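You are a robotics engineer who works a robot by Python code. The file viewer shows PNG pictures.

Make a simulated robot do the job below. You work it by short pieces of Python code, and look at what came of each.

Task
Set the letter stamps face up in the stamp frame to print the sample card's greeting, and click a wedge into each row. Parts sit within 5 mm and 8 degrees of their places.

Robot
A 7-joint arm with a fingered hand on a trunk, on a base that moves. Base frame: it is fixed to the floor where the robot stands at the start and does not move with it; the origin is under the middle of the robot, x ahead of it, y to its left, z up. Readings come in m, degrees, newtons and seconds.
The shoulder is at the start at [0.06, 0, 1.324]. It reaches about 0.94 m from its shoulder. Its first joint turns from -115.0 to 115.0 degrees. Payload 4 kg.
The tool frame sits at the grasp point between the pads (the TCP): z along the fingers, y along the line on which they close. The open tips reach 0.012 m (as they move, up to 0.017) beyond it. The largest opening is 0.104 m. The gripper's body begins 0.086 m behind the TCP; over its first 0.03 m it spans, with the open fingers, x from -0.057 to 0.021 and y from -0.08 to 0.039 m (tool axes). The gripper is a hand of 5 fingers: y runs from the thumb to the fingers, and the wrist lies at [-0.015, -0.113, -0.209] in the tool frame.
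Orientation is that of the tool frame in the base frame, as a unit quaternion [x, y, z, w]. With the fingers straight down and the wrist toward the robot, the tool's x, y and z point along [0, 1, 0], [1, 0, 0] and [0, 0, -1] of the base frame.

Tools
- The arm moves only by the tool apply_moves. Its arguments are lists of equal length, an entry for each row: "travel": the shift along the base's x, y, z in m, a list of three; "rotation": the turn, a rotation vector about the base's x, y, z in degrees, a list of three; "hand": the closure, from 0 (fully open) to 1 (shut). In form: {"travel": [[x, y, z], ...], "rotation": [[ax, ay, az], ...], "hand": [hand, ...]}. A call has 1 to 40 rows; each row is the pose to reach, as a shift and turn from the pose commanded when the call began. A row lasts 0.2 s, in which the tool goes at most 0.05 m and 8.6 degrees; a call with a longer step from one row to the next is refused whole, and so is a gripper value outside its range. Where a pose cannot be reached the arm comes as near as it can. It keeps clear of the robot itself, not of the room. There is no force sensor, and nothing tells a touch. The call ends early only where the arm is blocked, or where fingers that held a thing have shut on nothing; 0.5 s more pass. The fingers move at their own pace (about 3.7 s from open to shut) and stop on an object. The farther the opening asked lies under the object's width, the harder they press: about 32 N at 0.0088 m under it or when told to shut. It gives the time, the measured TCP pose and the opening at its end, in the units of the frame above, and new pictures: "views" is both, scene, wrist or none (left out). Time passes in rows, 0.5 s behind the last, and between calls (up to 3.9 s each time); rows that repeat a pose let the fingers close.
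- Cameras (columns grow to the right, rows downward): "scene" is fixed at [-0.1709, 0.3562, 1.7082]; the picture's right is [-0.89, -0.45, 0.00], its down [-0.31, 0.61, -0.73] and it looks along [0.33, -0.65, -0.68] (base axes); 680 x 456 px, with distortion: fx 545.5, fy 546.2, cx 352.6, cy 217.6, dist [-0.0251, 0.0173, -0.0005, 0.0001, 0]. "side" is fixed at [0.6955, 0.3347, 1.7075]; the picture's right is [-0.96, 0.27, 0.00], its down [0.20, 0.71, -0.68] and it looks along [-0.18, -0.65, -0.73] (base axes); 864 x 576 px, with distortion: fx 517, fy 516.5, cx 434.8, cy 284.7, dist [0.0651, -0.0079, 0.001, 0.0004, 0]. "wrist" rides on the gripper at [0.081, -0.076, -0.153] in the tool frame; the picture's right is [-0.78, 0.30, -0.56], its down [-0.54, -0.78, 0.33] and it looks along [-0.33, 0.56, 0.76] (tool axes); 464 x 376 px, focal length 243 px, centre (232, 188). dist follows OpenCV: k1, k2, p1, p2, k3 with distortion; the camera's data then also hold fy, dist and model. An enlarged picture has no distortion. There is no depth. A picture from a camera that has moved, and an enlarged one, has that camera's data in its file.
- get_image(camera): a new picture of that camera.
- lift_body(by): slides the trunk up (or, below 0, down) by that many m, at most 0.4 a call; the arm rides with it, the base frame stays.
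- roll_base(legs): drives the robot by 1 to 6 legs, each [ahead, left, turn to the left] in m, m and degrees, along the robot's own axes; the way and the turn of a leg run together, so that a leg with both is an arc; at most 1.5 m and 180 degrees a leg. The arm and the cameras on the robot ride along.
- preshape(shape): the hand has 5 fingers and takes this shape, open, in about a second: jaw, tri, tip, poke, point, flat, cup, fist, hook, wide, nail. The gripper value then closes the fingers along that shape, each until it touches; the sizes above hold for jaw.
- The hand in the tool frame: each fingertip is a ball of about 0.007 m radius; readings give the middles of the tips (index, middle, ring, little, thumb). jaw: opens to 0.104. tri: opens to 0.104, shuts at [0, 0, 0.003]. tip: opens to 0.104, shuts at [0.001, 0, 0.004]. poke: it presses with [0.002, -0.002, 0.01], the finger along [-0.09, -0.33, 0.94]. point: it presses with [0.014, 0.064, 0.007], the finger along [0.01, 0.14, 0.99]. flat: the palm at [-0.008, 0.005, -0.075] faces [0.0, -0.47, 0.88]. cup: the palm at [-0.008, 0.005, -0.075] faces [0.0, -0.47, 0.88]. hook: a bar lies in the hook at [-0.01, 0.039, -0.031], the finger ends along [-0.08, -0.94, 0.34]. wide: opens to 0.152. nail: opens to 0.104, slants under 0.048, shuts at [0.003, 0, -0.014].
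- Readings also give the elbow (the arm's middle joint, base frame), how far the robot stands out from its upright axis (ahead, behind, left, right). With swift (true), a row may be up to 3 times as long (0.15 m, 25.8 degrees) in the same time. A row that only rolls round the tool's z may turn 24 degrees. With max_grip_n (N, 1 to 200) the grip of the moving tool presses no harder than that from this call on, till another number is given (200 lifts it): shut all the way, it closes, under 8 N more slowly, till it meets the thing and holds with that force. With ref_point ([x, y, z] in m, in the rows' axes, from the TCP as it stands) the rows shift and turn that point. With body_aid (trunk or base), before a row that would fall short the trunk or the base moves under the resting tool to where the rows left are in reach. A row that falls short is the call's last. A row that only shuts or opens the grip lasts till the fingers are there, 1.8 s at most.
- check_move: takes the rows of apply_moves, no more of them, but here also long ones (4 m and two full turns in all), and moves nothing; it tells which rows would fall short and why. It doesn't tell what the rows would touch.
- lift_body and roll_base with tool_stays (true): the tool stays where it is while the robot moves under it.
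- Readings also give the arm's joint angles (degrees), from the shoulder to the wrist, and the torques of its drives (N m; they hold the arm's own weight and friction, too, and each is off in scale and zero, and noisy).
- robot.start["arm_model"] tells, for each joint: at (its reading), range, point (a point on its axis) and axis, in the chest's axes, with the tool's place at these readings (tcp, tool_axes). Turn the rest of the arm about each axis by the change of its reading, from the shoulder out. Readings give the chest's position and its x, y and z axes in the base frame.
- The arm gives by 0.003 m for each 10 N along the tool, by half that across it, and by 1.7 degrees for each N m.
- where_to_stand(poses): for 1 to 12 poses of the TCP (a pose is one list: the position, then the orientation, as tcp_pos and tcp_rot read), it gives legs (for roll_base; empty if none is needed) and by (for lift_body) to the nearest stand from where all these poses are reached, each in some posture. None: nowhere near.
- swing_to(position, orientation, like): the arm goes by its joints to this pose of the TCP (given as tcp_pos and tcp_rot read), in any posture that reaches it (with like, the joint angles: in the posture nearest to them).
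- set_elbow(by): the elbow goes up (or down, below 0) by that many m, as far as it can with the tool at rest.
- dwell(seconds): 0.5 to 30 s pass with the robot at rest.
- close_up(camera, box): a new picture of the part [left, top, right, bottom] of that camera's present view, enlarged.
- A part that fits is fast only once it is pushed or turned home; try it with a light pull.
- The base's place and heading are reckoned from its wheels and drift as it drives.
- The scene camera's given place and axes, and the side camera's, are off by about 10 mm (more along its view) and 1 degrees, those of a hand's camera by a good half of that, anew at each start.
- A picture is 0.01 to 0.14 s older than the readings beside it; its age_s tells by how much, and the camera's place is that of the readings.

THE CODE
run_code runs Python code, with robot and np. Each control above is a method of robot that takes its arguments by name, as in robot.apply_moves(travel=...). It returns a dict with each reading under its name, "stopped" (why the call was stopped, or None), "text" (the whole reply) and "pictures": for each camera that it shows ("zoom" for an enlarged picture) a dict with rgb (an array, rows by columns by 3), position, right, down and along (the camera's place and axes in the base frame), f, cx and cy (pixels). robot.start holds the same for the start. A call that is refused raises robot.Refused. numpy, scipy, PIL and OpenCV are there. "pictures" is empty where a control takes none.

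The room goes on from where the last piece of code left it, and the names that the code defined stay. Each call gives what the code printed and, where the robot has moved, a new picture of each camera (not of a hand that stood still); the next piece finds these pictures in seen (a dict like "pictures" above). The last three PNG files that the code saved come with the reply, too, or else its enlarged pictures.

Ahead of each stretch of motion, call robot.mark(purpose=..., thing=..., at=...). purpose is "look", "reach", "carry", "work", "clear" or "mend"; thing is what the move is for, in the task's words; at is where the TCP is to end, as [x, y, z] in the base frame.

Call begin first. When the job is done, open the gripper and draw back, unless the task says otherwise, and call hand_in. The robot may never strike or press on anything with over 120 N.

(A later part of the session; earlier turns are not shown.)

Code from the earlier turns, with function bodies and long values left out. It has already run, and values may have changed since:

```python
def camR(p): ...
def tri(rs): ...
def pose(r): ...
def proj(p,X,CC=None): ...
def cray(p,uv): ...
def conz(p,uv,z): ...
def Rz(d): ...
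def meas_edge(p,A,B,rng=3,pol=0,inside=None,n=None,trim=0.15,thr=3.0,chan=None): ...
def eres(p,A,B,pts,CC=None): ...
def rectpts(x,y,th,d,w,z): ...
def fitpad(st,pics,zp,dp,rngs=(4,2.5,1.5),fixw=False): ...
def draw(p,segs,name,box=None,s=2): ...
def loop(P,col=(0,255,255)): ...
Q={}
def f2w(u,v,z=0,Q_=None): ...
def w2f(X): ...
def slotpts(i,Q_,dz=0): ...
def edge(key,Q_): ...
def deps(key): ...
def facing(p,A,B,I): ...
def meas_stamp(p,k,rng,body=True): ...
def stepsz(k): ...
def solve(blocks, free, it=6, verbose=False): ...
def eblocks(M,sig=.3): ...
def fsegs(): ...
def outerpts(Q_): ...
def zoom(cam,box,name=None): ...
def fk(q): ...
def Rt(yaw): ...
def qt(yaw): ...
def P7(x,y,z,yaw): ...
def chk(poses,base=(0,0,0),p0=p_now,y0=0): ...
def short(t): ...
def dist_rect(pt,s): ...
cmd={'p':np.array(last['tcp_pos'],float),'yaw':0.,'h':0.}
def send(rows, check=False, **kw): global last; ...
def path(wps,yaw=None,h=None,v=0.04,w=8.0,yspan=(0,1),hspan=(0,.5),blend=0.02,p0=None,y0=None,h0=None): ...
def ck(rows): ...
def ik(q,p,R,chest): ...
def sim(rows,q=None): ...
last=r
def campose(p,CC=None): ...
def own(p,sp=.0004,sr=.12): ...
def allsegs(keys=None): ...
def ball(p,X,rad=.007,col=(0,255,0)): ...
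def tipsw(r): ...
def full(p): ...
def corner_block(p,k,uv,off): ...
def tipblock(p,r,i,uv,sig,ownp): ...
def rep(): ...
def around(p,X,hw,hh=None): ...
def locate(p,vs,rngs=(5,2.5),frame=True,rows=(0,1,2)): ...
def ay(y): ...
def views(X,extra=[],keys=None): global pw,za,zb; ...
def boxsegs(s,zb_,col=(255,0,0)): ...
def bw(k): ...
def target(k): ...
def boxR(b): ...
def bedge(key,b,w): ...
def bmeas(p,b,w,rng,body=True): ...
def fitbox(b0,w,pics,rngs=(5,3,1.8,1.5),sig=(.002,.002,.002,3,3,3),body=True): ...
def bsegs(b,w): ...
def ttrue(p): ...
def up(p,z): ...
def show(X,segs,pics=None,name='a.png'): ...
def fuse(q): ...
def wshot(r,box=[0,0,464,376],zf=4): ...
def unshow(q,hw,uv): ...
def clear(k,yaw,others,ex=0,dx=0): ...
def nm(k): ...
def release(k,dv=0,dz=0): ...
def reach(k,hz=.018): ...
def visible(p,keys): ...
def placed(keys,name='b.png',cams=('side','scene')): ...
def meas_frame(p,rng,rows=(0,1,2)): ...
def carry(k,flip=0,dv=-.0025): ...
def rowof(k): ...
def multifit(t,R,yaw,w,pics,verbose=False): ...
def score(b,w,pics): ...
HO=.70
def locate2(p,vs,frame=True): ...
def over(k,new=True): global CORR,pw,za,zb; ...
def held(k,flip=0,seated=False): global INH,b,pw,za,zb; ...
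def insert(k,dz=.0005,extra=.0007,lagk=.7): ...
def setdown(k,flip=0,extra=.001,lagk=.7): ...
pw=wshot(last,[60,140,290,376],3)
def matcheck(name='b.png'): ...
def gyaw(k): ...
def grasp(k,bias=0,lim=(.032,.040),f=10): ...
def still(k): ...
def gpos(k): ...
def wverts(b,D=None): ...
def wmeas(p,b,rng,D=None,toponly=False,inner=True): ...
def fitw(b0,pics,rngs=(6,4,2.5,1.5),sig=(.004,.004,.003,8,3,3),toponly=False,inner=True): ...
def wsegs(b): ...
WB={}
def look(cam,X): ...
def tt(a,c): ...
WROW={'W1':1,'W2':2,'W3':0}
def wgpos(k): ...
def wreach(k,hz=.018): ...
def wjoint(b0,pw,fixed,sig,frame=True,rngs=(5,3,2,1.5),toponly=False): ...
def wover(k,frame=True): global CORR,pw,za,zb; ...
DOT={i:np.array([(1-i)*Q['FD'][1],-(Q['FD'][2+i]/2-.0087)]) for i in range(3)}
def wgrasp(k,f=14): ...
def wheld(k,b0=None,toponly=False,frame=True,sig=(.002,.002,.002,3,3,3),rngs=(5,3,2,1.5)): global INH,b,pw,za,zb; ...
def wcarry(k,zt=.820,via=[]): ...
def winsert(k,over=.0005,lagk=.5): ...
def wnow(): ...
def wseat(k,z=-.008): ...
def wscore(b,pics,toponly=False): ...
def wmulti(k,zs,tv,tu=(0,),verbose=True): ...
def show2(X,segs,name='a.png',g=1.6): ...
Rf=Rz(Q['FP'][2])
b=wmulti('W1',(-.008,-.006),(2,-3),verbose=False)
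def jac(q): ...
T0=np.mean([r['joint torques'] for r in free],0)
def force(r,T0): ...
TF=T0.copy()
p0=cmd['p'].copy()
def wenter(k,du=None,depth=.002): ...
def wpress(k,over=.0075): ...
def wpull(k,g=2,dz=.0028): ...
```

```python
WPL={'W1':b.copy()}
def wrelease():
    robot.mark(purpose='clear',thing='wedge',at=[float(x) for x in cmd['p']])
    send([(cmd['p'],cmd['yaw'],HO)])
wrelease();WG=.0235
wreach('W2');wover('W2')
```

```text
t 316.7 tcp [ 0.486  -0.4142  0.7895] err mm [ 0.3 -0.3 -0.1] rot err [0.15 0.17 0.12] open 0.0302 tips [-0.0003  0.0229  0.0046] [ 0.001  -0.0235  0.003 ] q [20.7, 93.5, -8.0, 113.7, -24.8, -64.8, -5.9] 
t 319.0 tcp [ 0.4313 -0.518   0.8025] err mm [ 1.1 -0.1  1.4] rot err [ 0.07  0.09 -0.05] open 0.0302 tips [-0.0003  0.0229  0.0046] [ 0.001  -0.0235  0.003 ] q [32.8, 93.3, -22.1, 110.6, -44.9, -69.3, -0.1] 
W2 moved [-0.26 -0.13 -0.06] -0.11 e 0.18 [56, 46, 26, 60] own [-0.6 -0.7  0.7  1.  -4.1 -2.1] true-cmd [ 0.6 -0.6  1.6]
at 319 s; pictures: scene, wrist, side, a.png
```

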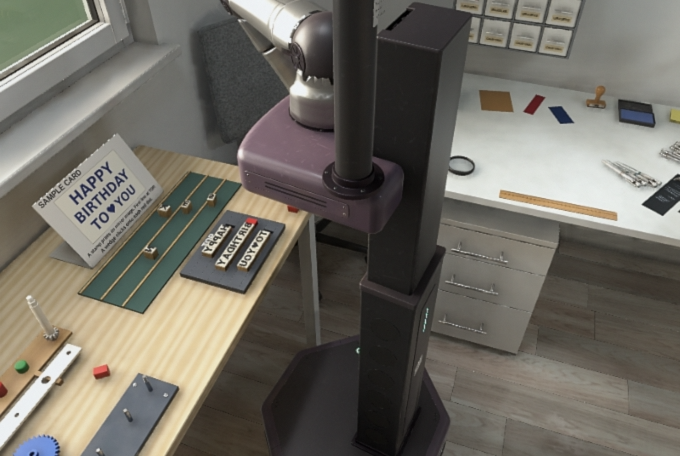

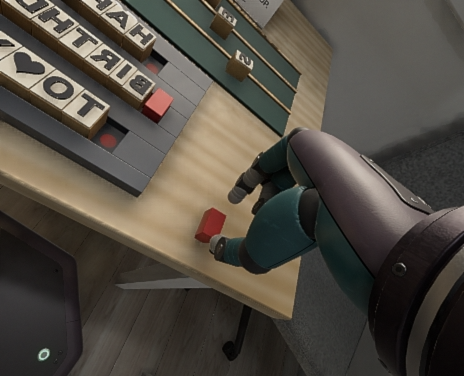

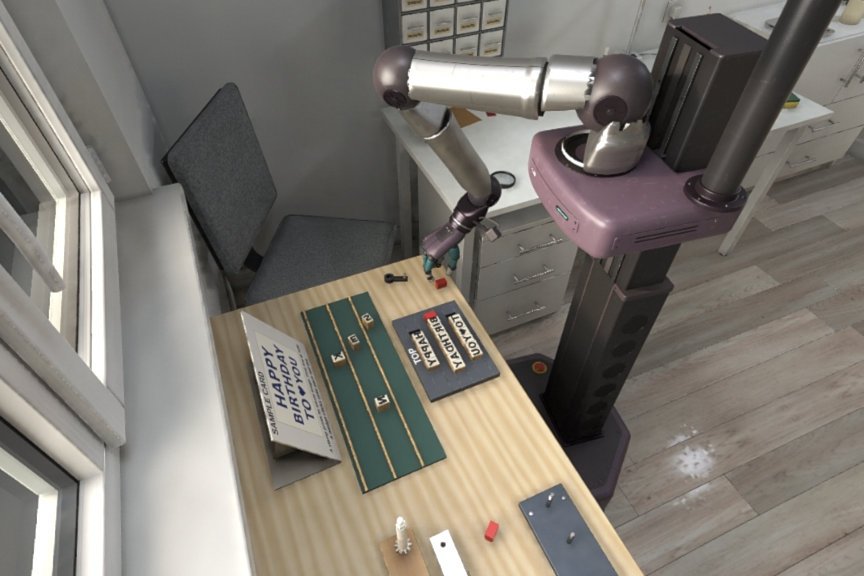

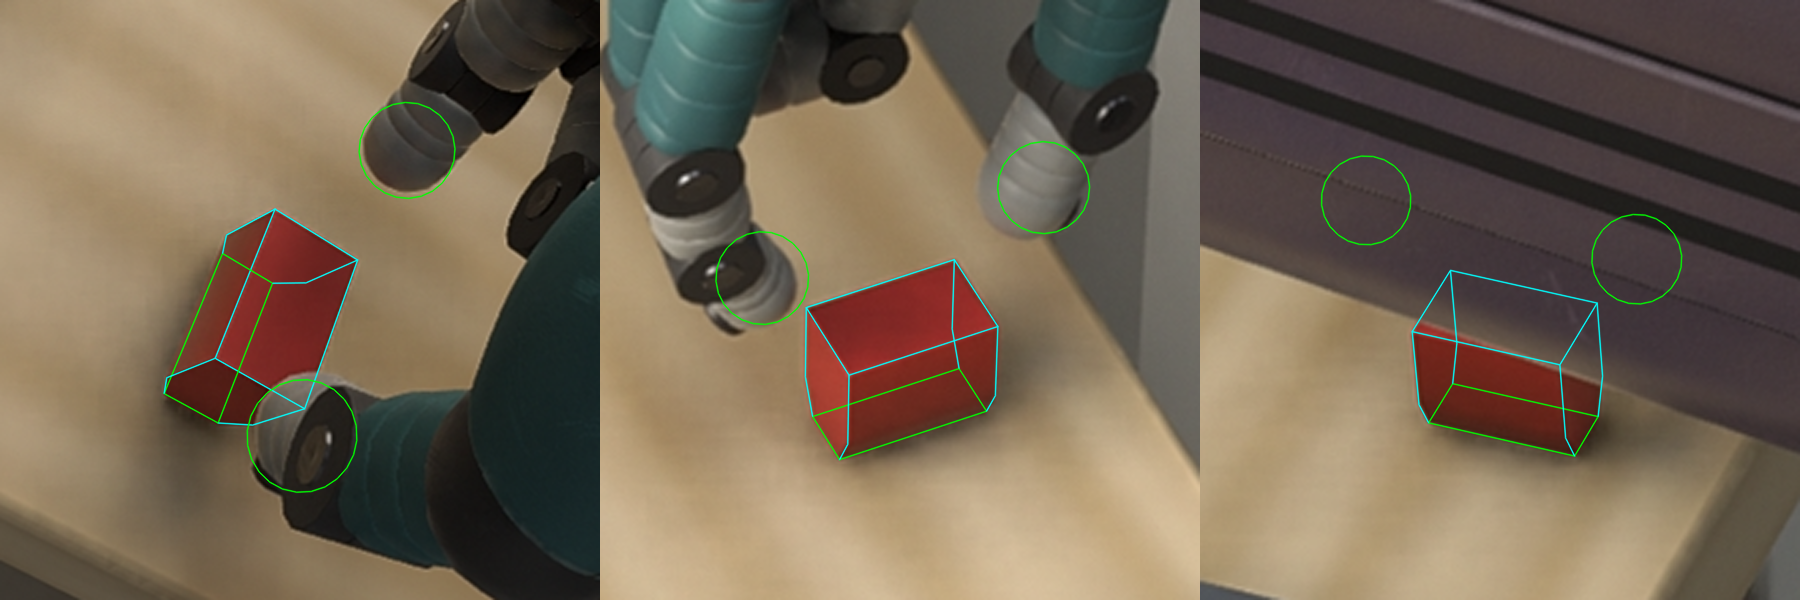

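```python
def wplaced(k):
    X=f2w(*DOT[WROW[k]],.01);pics=[look('side',X),look('scene',X)]
    bb,e,n=fitw(WPL[k],pics,rngs=(3,2,1.5),sig=(.002,.002,.002,3,.5,.5),toponly=True)
    print(k,'top-dot',np.round((w2f(wverts(bb)[0].mean(0))-[*DOT[WROW[k]],0])*1000,2),'yaw',round(bb[3]-Q['FP'][2],2),round(e,2),n)
wplaced('W1')
CORR=np.array([.0011,0.,.0008]);wgrasp('W2');wheld('W2');print(np.round((b-WB['W2'])[:3]*1000,1))
assert .0225<wnow()[0][2]<.0255
wcarry('W2');wheld('W2')
```

```text
W1 top-dot [-0.14  0.01 12.12] yaw 0.15 0.1 52
t 321.4 tcp [ 0.4303 -0.5186  0.7826] err mm [ 1.5 -0.6  0.4] rot err [0.07 0.09 0.06] open 0.0204 tips [0.0001 0.0169 0.0043] [-0.0007 -0.0178  0.0025] q [33.5, 96.3, -21.5, 107.6, -44.0, -68.9, -0.5] 
W2 own [-1.1 -0.4  1.  -0.5 -1.  -3. ] fit 0.21 [53, 39, 24, 17] | bottom-dot mm [ -23.01 -108.72  -13.97] top [ -22.8  -108.59    7.7 ] yaw -0.08 tilt u,v [-0.35  0.56] | in hand [ 1.3  0.9 22.8] true-cmd [ 0.2 -0.8  0.8] tq [1.23, -18.96, -0.77, 4.58, -0.01, -0.61, -0.16]
[-0.8  0.1  0.7]
t 323.6 tcp [ 0.4367 -0.4064  0.7995] err mm [ 0.6  0.  -0.6] rot err [ 0.07  0.09 -0.02] open 0.0204 tips [0.0001 0.0169 0.0043] [-0.0007 -0.0178  0.0025] q [24.2, 96.0, -9.2, 119.3, -27.6, -72.2, -11.9] 
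W2 own [-0.7  0.4  1.4  0.7  0.9 -1. ] fit 0.24 [45, 25, 27, 52] | bottom-dot mm [0.22 0.75 3.4 ] top [ 0.25  1.75 25.06] yaw 0.16 tilt u,v [-2.64  0.06] | in hand [ 0.3  0.9 22.7] true-cmd [0.3 0.2 0.3] tq [1.13, -17.12, 0.44, 5.79, -0.15, -0.52, -0.27]
at 324 s; pictures: scene, wrist, side, a.png
```

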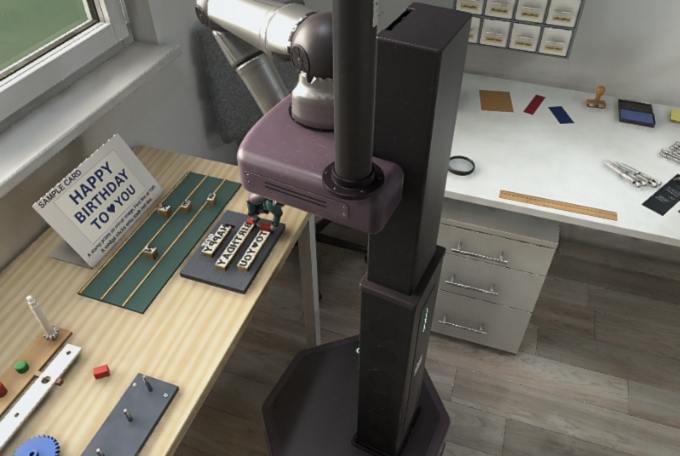

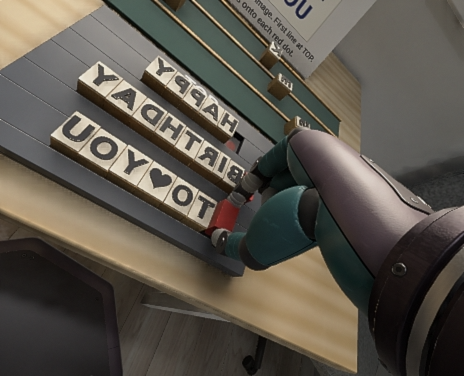

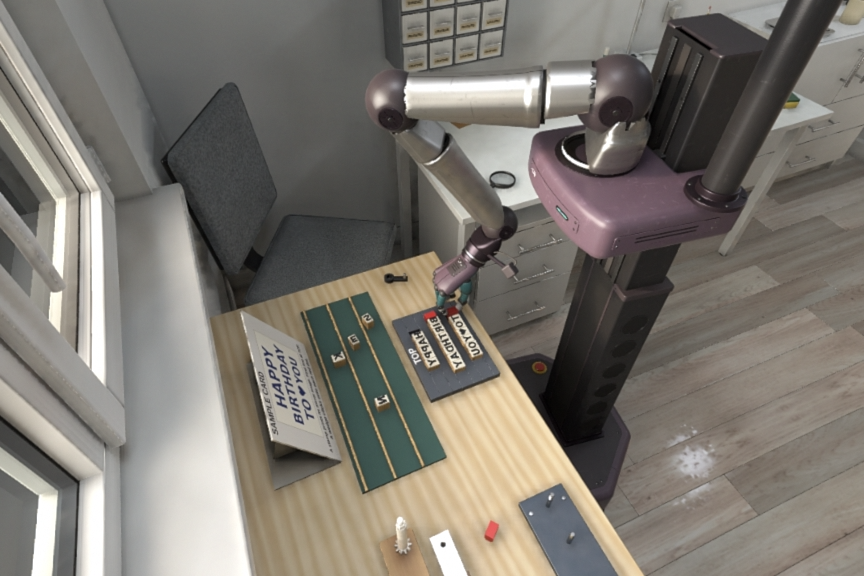

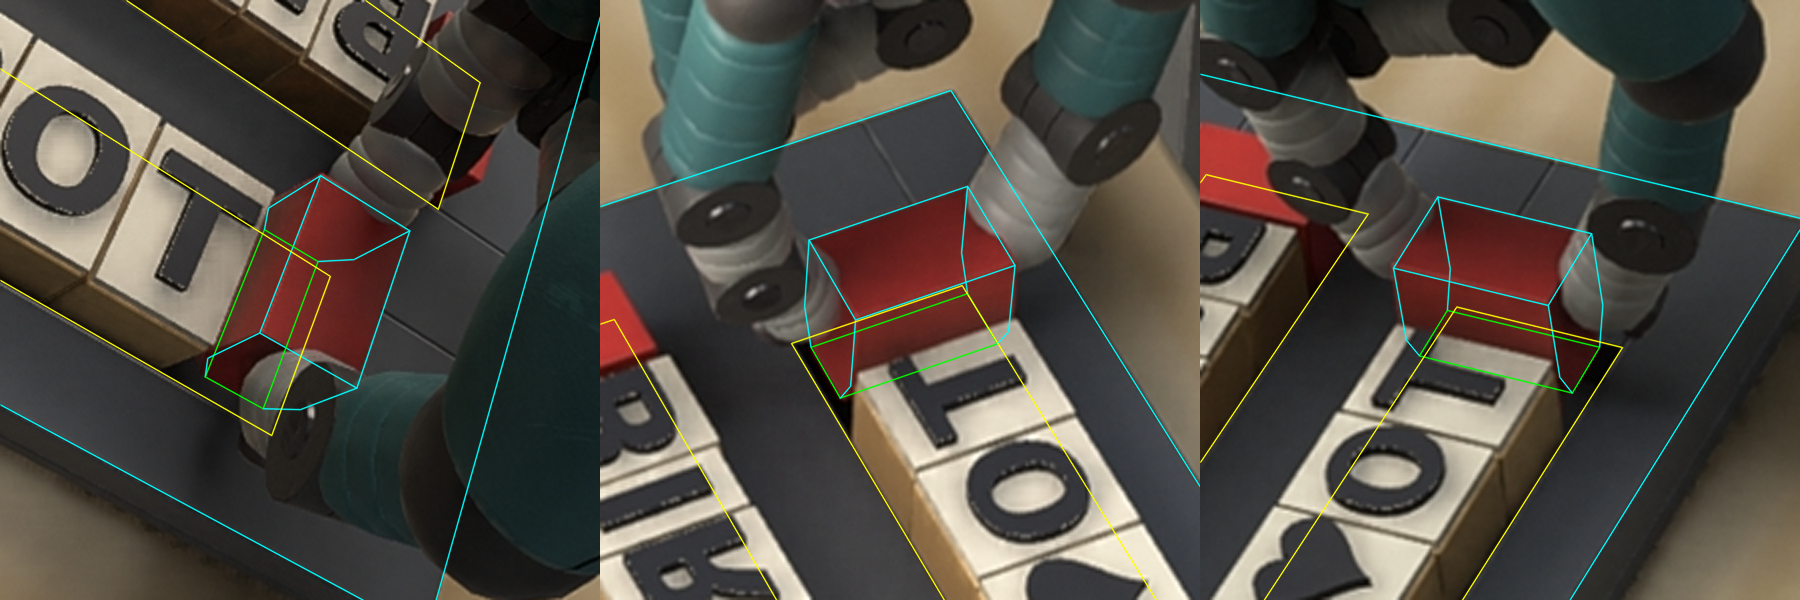

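```python
TF=np.array([1.1,-17.0,.5,6.1,-.2,-.57,-.2])
if wenter('W2',du=-.0004): wpress('W2')
```

```text
t 324.6 tcp [ 0.4371 -0.4077  0.7942] err mm [ 1.4 -1.2  0.5] rot err [ 0.07  0.09 -0.02] open 0.0204 tips [0.0001 0.0169 0.0043] [-0.0007 -0.0178  0.0025] q [24.3, 96.7, -9.2, 118.4, -27.6, -72.0, -11.8] 
W2 own [-1.2  0.3  1.4  0.4 -2.7 -1.5] fit 0.22 [34, 20, 18, 51] | bottom-dot mm [-0.03 -2.35 -0.92] top [-0.05  1.97 20.33] yaw 0.01 tilt u,v [-11.48  -0.05] | in hand [-2.   0.9 21.5] true-cmd [ 0.5 -0.5  1.1] tq [1.62, -16.68, 0.44, 5.99, -0.22, -0.55, -0.12]
force [-0.2  0.1  0.3]
t 325.8 tcp [ 0.4371 -0.4063  0.7862] err mm [ 1.4 -0.1  8.4] rot err [ 0.1  -0.24 -0.1 ] open 0.0209 tips [0.0005 0.0165 0.0038] [-0.0006 -0.0178  0.0032] q [24.4, 98.1, -9.0, 116.8, -27.5, -72.0, -11.7] 
W2 own [-0.5 -0.5  0.9 -0.1 -1.6 -2.4] fit 0.16 [31, 17, 17, 41] | bottom-dot mm [-0.64  0.1  -8.91] top [ 0.21  0.82 12.74] yaw -0.4 tilt u,v [-1.9   2.25] | in hand [ 0.2 -0.2 22. ] true-cmd [ 0.8 -0.6  9.5] tq [0.71, -10.45, 0.87, 2.76, 0.14, 1.89, -0.31]
force [  1.6   2.1 -25.6]
at 326 s; pictures: scene, wrist, side, a.png
```

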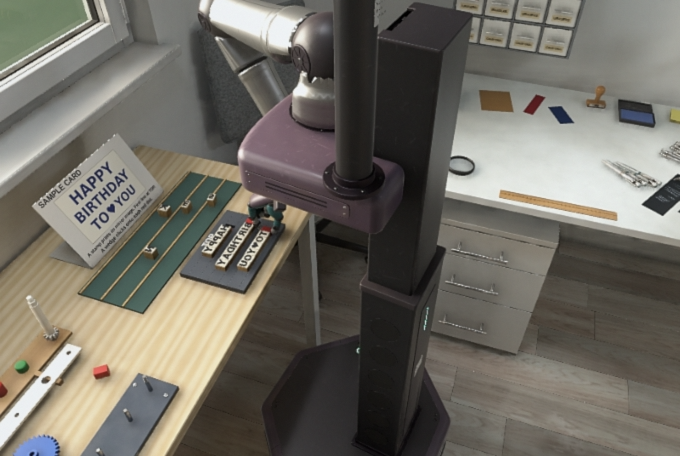

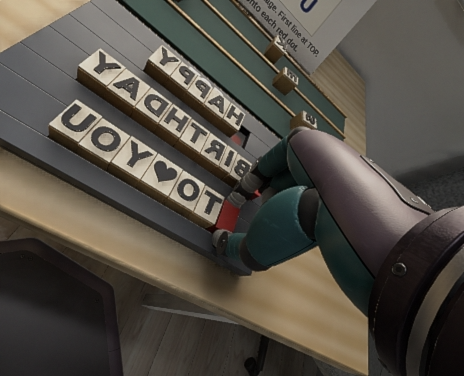

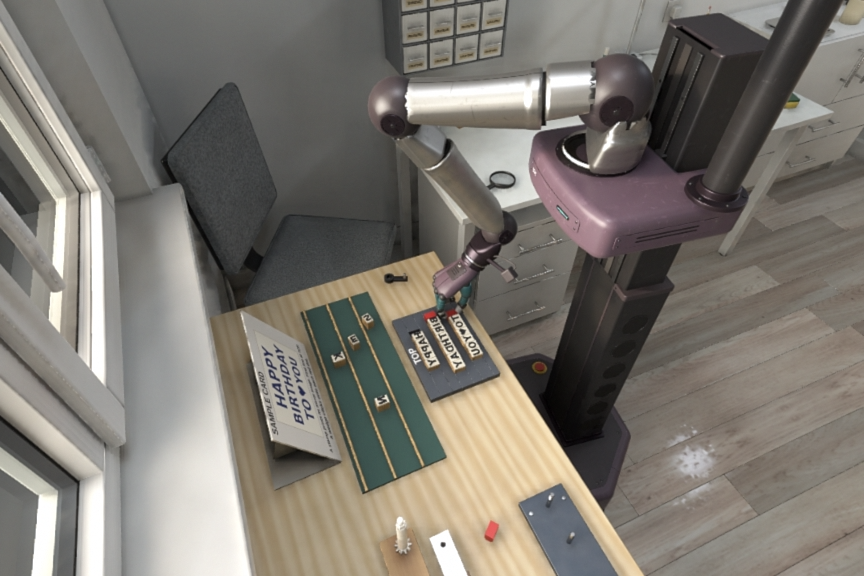

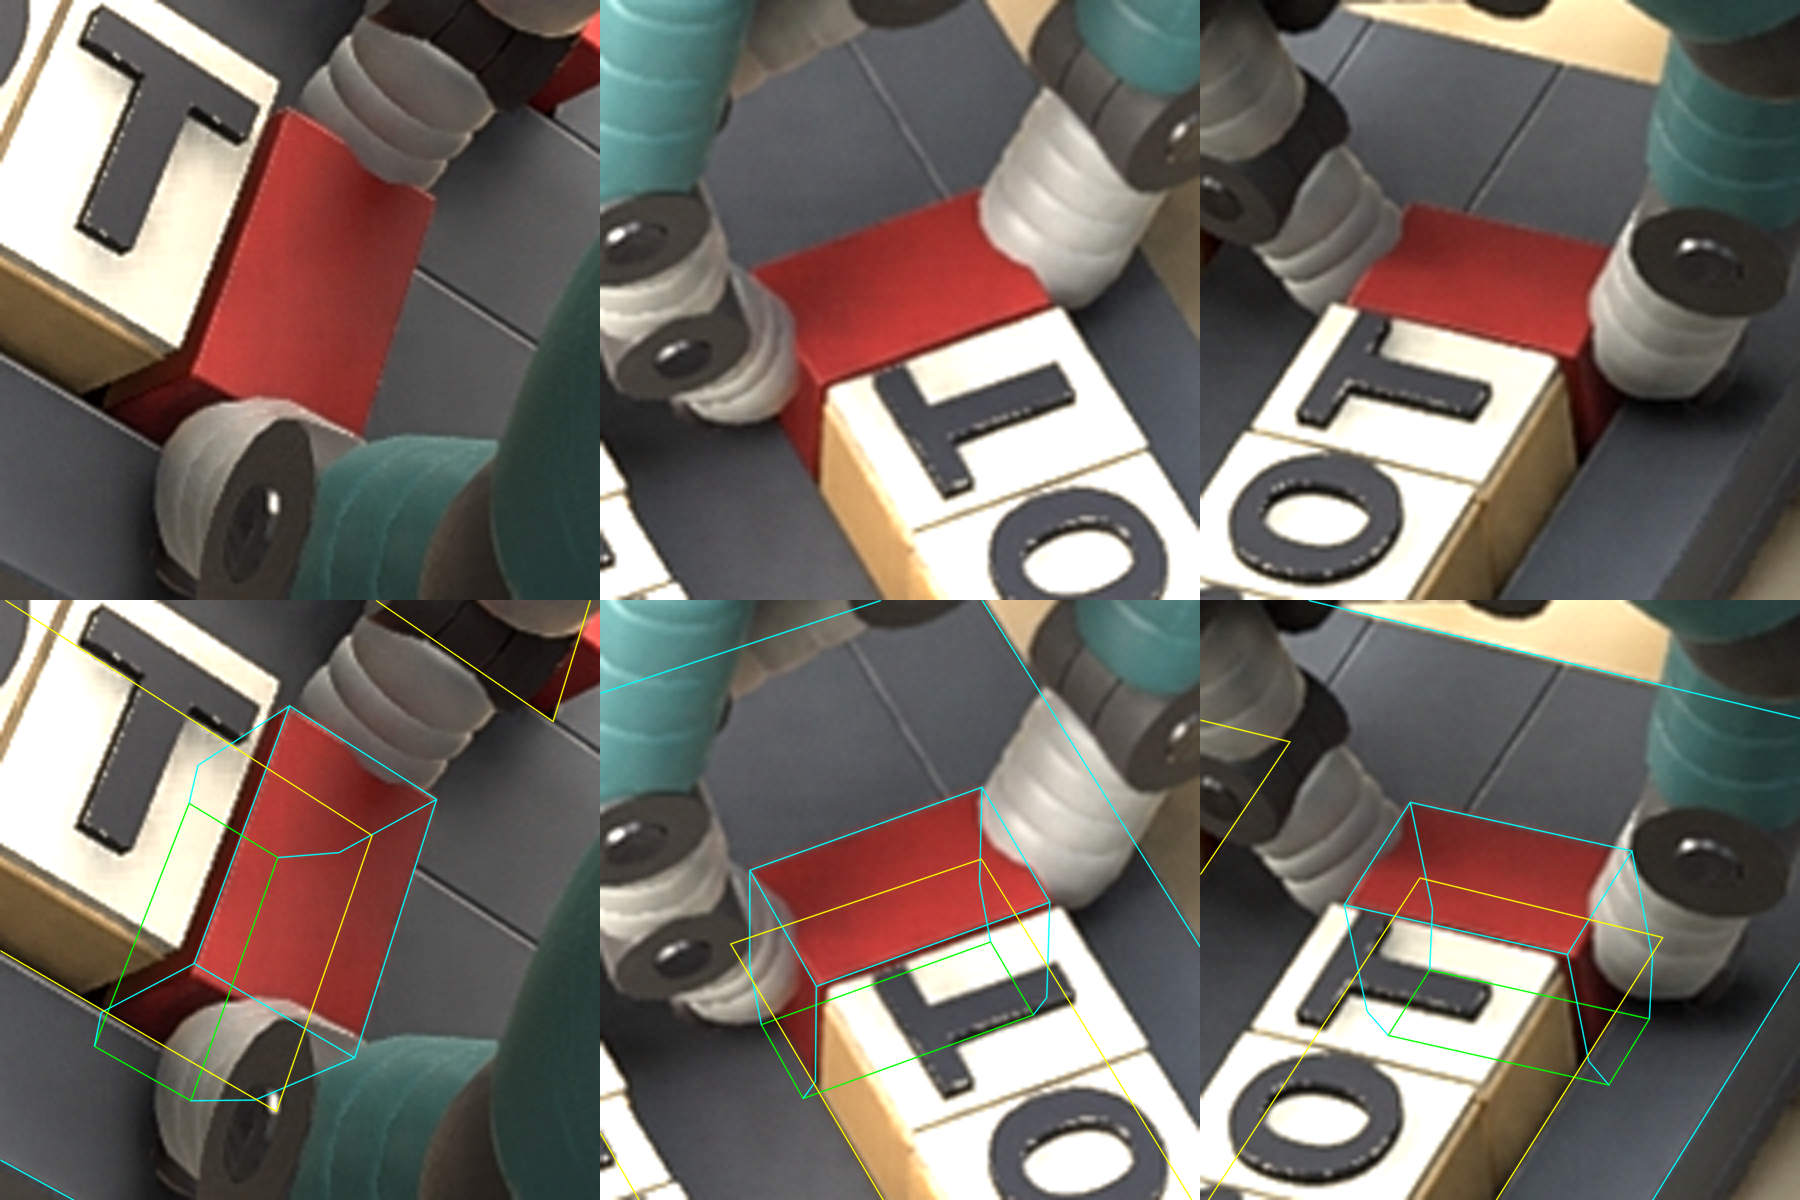

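```python
wpull('W2',dz=.0032)
```

```text
t 326.9 tcp [ 0.4379 -0.4061  0.7879] err mm [2.2 0.1 1.7] rot err [-0.07 -0.09 -0.1 ] open 0.0194 tips [0.     0.0178 0.0035] [-0.0007 -0.0187  0.0028] q [24.4, 97.9, -9.0, 117.2, -27.3, -72.1, -11.9] 
W2 own [-0.9 -0.3  0.1  0.4 -0.4 -1.4] fit 0.13 [32, 17, 19, 41] | bottom-dot mm [-0.05 -0.55 -9.67] top [-0.06  0.26 11.99] yaw 0.97 tilt u,v [-2.14 -0.03] | in hand [-0.1  0.7 23.4] true-cmd [ 0.7 -0.8  1.8] tq [0.49, -15.5, 1.66, 6.52, -0.56, -0.16, -0.1]
force [-0.2  2.4 -3. ]
t 327.9 tcp [ 0.4354 -0.4081  0.79  ] err mm [-0.3 -1.9 -0.4] rot err [ 0.07  0.09 -0.18] open 0.0203 tips [0.0003 0.0184 0.0047] [-0.0007 -0.0187  0.0028] q [24.4, 97.6, -9.1, 117.6, -27.4, -72.0, -11.9] 
W2 own [-0.1  0.5  0.2 -0.3 -0.1  0.1] fit 0.13 [32, 17, 19, 45] | bottom-dot mm [-0.08 -0.44 -9.55] top [-0.16  0.1  12.13] yaw 0.85 tilt u,v [-1.44 -0.2 ] | in hand [-0.6  1.3 25.2] true-cmd [-0.  -0.4 -0.5] tq [0.64, -17.76, 0.76, 8.1, -0.57, -0.69, -0.12]
force [-2.1  1.   5.8]
at 328 s; pictures: scene, wrist, side, a.png
```

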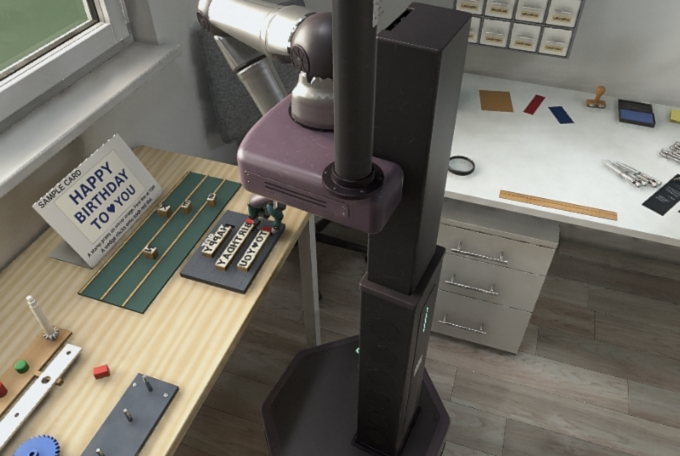

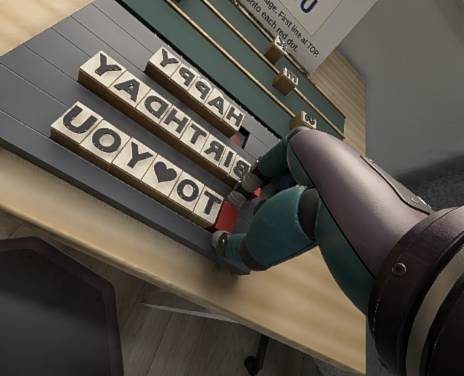

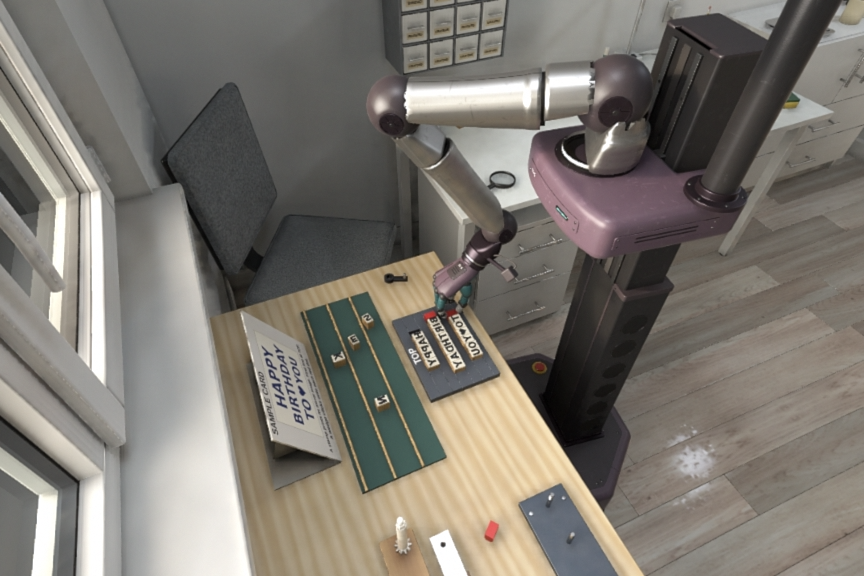

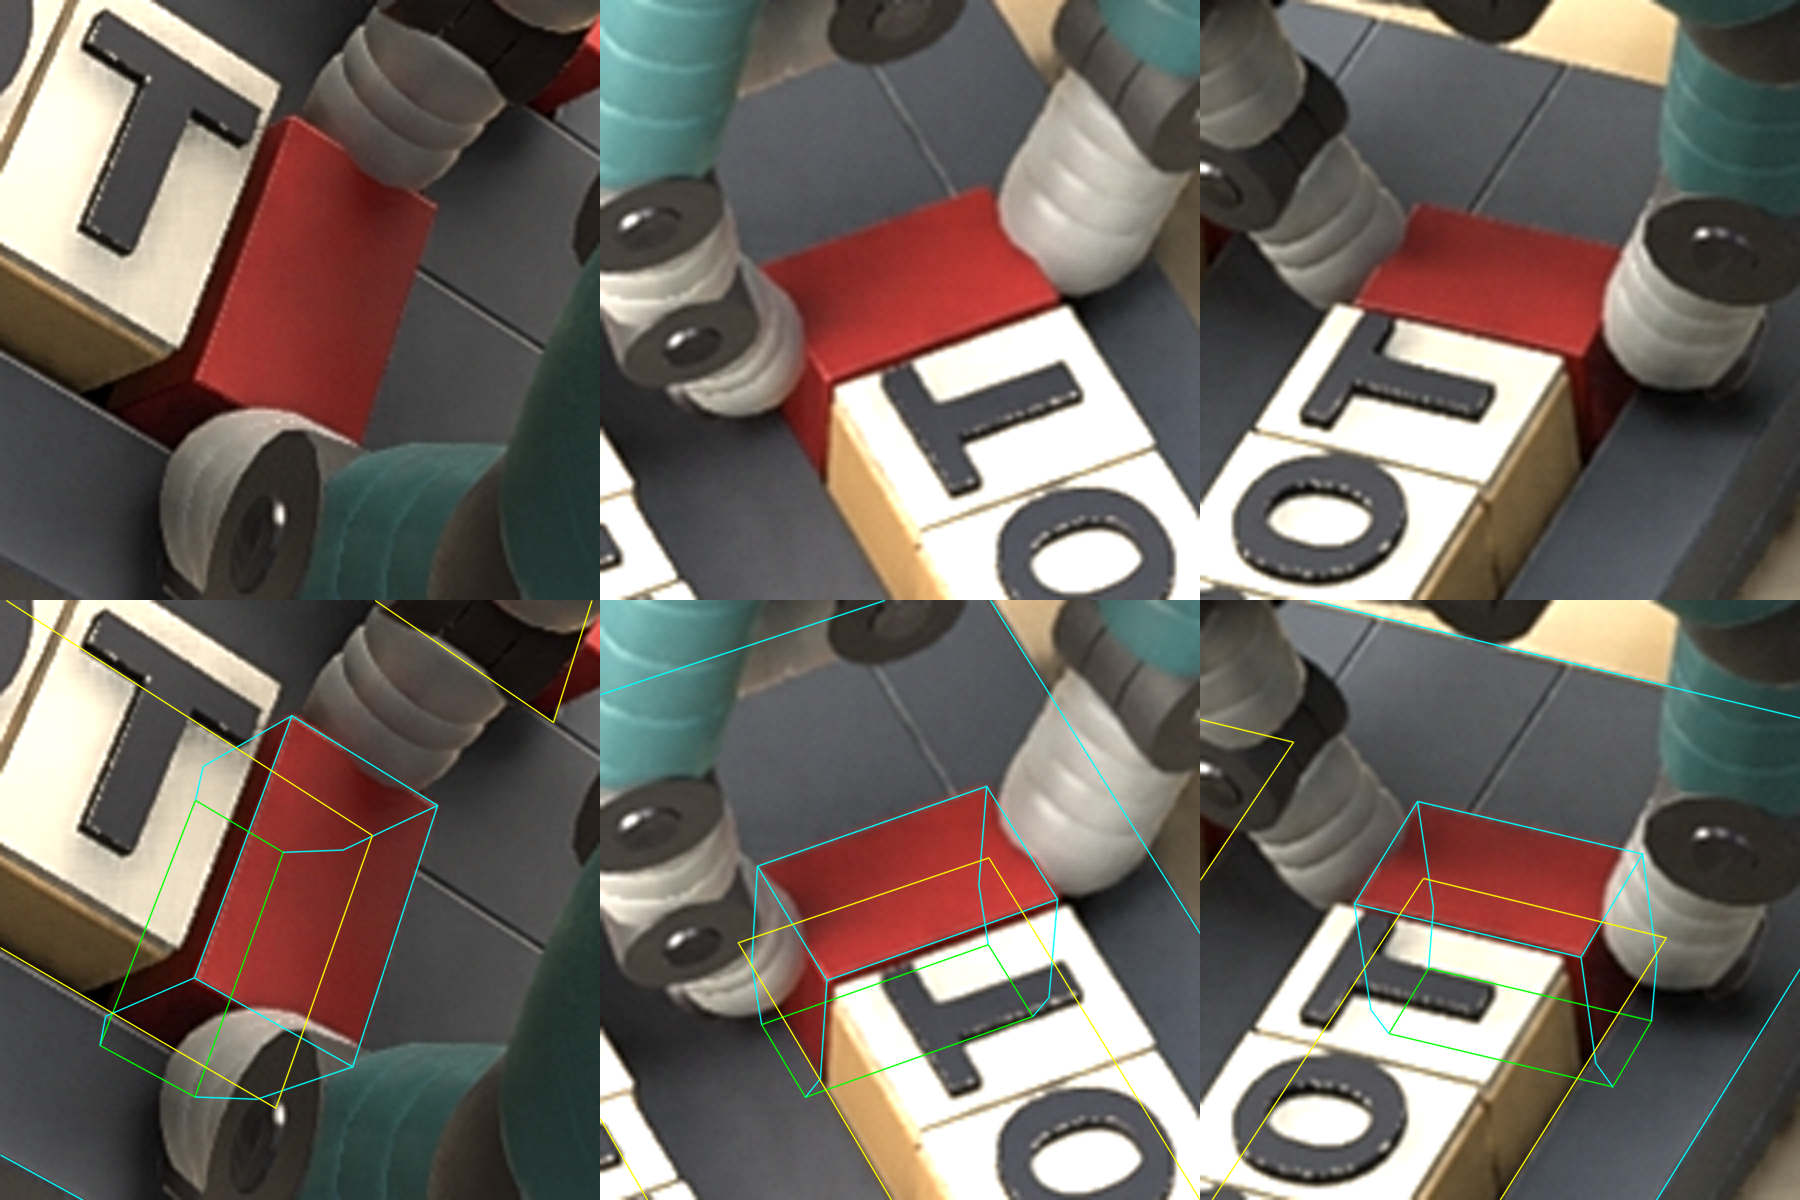

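```python
WPL['W2']=b.copy()
ps={**robot.start['pictures']['side'],'cam':'side'};pc={**robot.start['pictures']['scene'],'cam':'scene'}
def und(p,uv):
    x=(np.array(uv)-[p['cx'],p['cy']])/p['f'];x=x/(1+p['dist'][0]*x@x);o,R=campose(p);d=R@np.r_[x,1];return o,d/np.linalg.norm(d)
ok=True
for n_,a_,c_ in (('pin1 top',(552,493),(144,376)),('pin2 top',(573,533),(125,410)),('spindle top',(400,518),(29,297))):
    X,e_=tri([und(ps,a_),und(pc,c_)]);d_=np.linalg.norm(X[:2]-WB['W3'][:2]);print(n_,np.round(X,3),np.round(e_,4),round(d_,3));ok&=d_>.07
assert ok
wrelease();WG=.0240
g=wgpos('W3');robot.mark(purpose='reach',thing='wedge',at=[float(x) for x in g])
send(path([up(cmd['p'],.832),up(g,.832),g+[0,0,.018]],yaw=WB['W3'][3],h=HO,yspan=(.1,.88),blend=.02))
wover('W3',frame=False);wplaced('W1');wplaced('W2')
```

```text
pin1 top [0.401 0.053 0.821] [0.0015 0.0015] 0.112
pin2 top [0.391 0.116 0.809] [0.0013 0.0013] 0.13
spindle top [0.663 0.051 0.898] [0.0016 0.0016] 0.152
t 329.4 tcp [ 0.4371 -0.4065  0.7906] err mm [ 1.4 -0.3  0.2] rot err [ 0.07  0.09 -0.18] open 0.03 tips [-0.0002  0.0229  0.0046] [-0.0003 -0.0231  0.0017] q [24.3, 97.3, -9.1, 117.7, -27.4, -72.0, -11.8] 
t 334.1 tcp [0.5119 0.0643 0.8029] err mm [ 0.2 -2.3  1.3] rot err [-0.08 -0.21 -0.31] open 0.0299 tips [-0.0002  0.0229  0.0046] [-0.0003 -0.0231  0.0017] q [-29.9, 89.3, 25.2, 90.2, 18.2, -37.2, -42.5] 
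W3 moved [-0.07  0.12  0.03] -0.18 e 0.26 [59, 9, 60, 0] own [ 0.4 -1.4  0.  -0.4 -2.9 -0.4] true-cmd [ 0.7 -2.6  0.9]
W1 top-dot [-0.13  0.01 12.12] yaw 0.15 0.09 52
W2 top-dot [-0.11  0.14 12.27] yaw 0.73 0.13 51
at 334 s; pictures: scene, wrist, side, a.png
```

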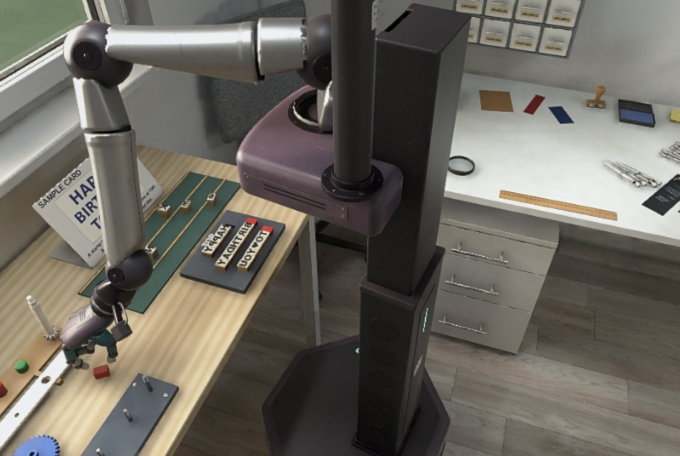

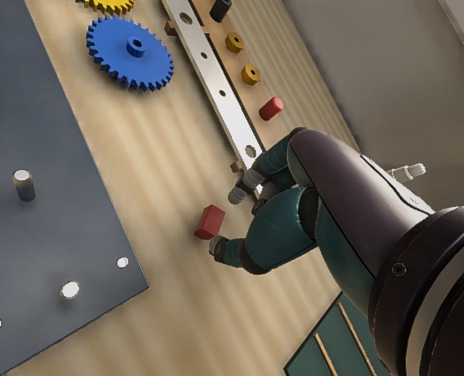

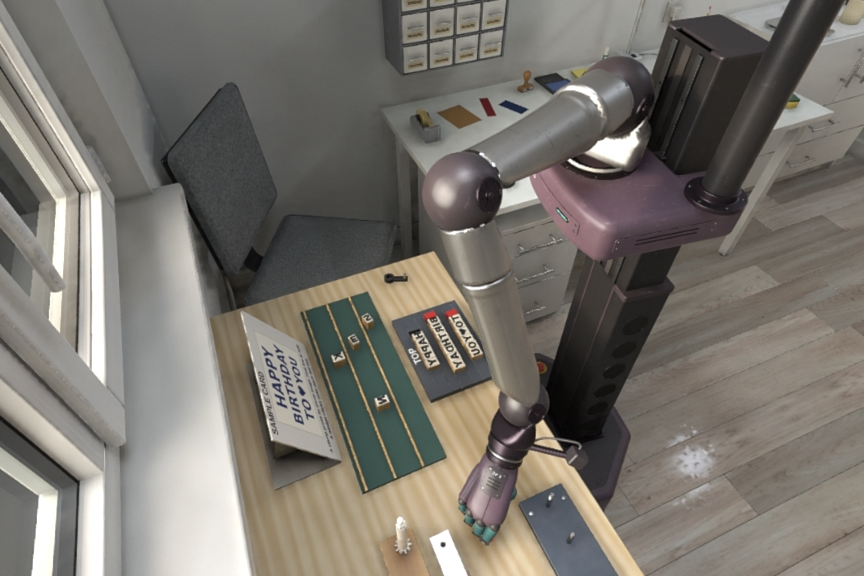

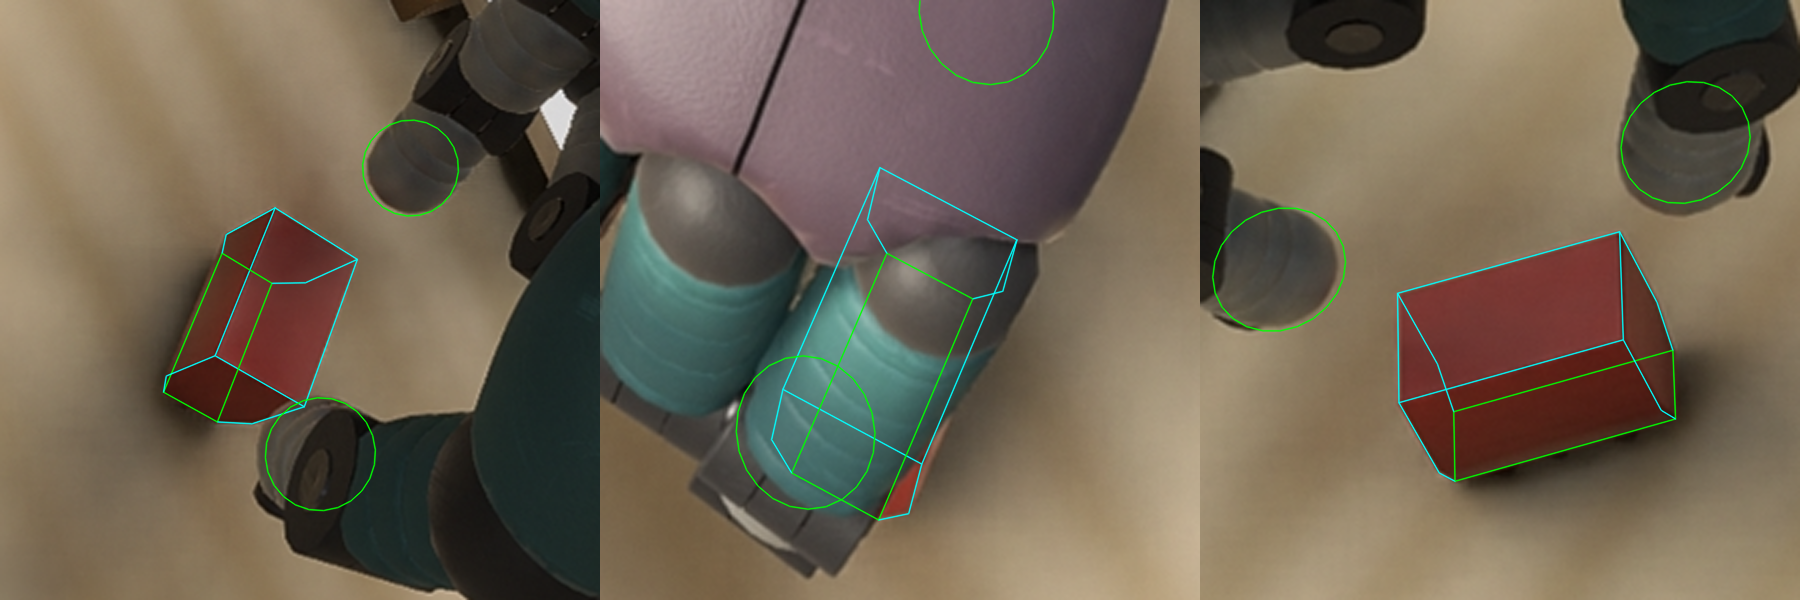

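```python
CORR=np.array([.0005,-.0021,.0008]);wgrasp('W3')
pw=wshot(last,[100,130,300,360],3);own(pw,.0008,.12);zb=look('scene',WB['W3'][:3]);za=zb
b,e,n=wjoint(WB['W3'],pw,[zb],(.001,.001,.0007,2,1.5,1.5),False);print(wnow(),round(e,2),n,np.round((b-WB['W3'])[:3]*1000,1))
show(b[:3]+[0,0,.012],wsegs(b),name='b.png')
inh=wnow()[0];assert .0222<inh[2]<.0255 and np.abs(inh[:2]).max()<.003
yaw=Q['FP'][2]-(b[3]-cmd['yaw']);u,v=DOT[0];hov=f2w(u,v-.0008,.004)-Rt(yaw)@inh-np.array([.0004,-.0007,.001])
robot.mark(purpose='carry',thing='wedge',at=[float(x) for x in f2w(u,v,.014)])
send(path([up(cmd['p'],.842),up(hov,.842),hov],yaw=yaw,yspan=(.12,.8),blend=.02))
wheld('W3');show2(b[:3]+[0,0,.013],wsegs(b)+fsegs())
```

```text
t 336.6 tcp [0.5118 0.0699 0.7832] err mm [0.6 1.1 0.4] rot err [-0.15 -0.06 -0.13] open 0.0192 tips [0.     0.0161 0.004 ] [ 0.0007 -0.018   0.003 ] q [-30.7, 92.4, 24.9, 86.8, 17.4, -36.8, -42.2] 
(array([ 0.001  , -0.00032,  0.02302]), np.float64(1.5597259052487473), array([-0.50271,  1.41889])) 0.22 [47, 50, 0] [-0.6  0.7  0.5]
t 341.1 tcp [ 0.5315 -0.3834  0.8001] err mm [-1.2 -2.1 -0.2] rot err [ 0.09 -0.08 -0.13] open 0.0188 tips [0.     0.0161 0.004 ] [-0.0008 -0.0181  0.0034] q [23.3, 89.2, 2.1, 112.4, -19.1, -55.9, -14.7] 
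W3 own [ 0.6  0.5  0.2 -1.4  2.   0.1] fit 0.21 [43, 28, 25, 59] | bottom-dot mm [ 0.31 -1.61  2.53] top [ 0.2  -1.45 24.21] yaw -0.38 tilt u,v [-0.42 -0.29] | in hand [ 0.3  0.3 23.4] true-cmd [ 0.1 -0.8 -0.1] tq [1.01, -18.85, 1.94, 3.9, -0.16, -0.68, -0.23]
at 341 s; pictures: scene, wrist, side, b.png, a.png
```

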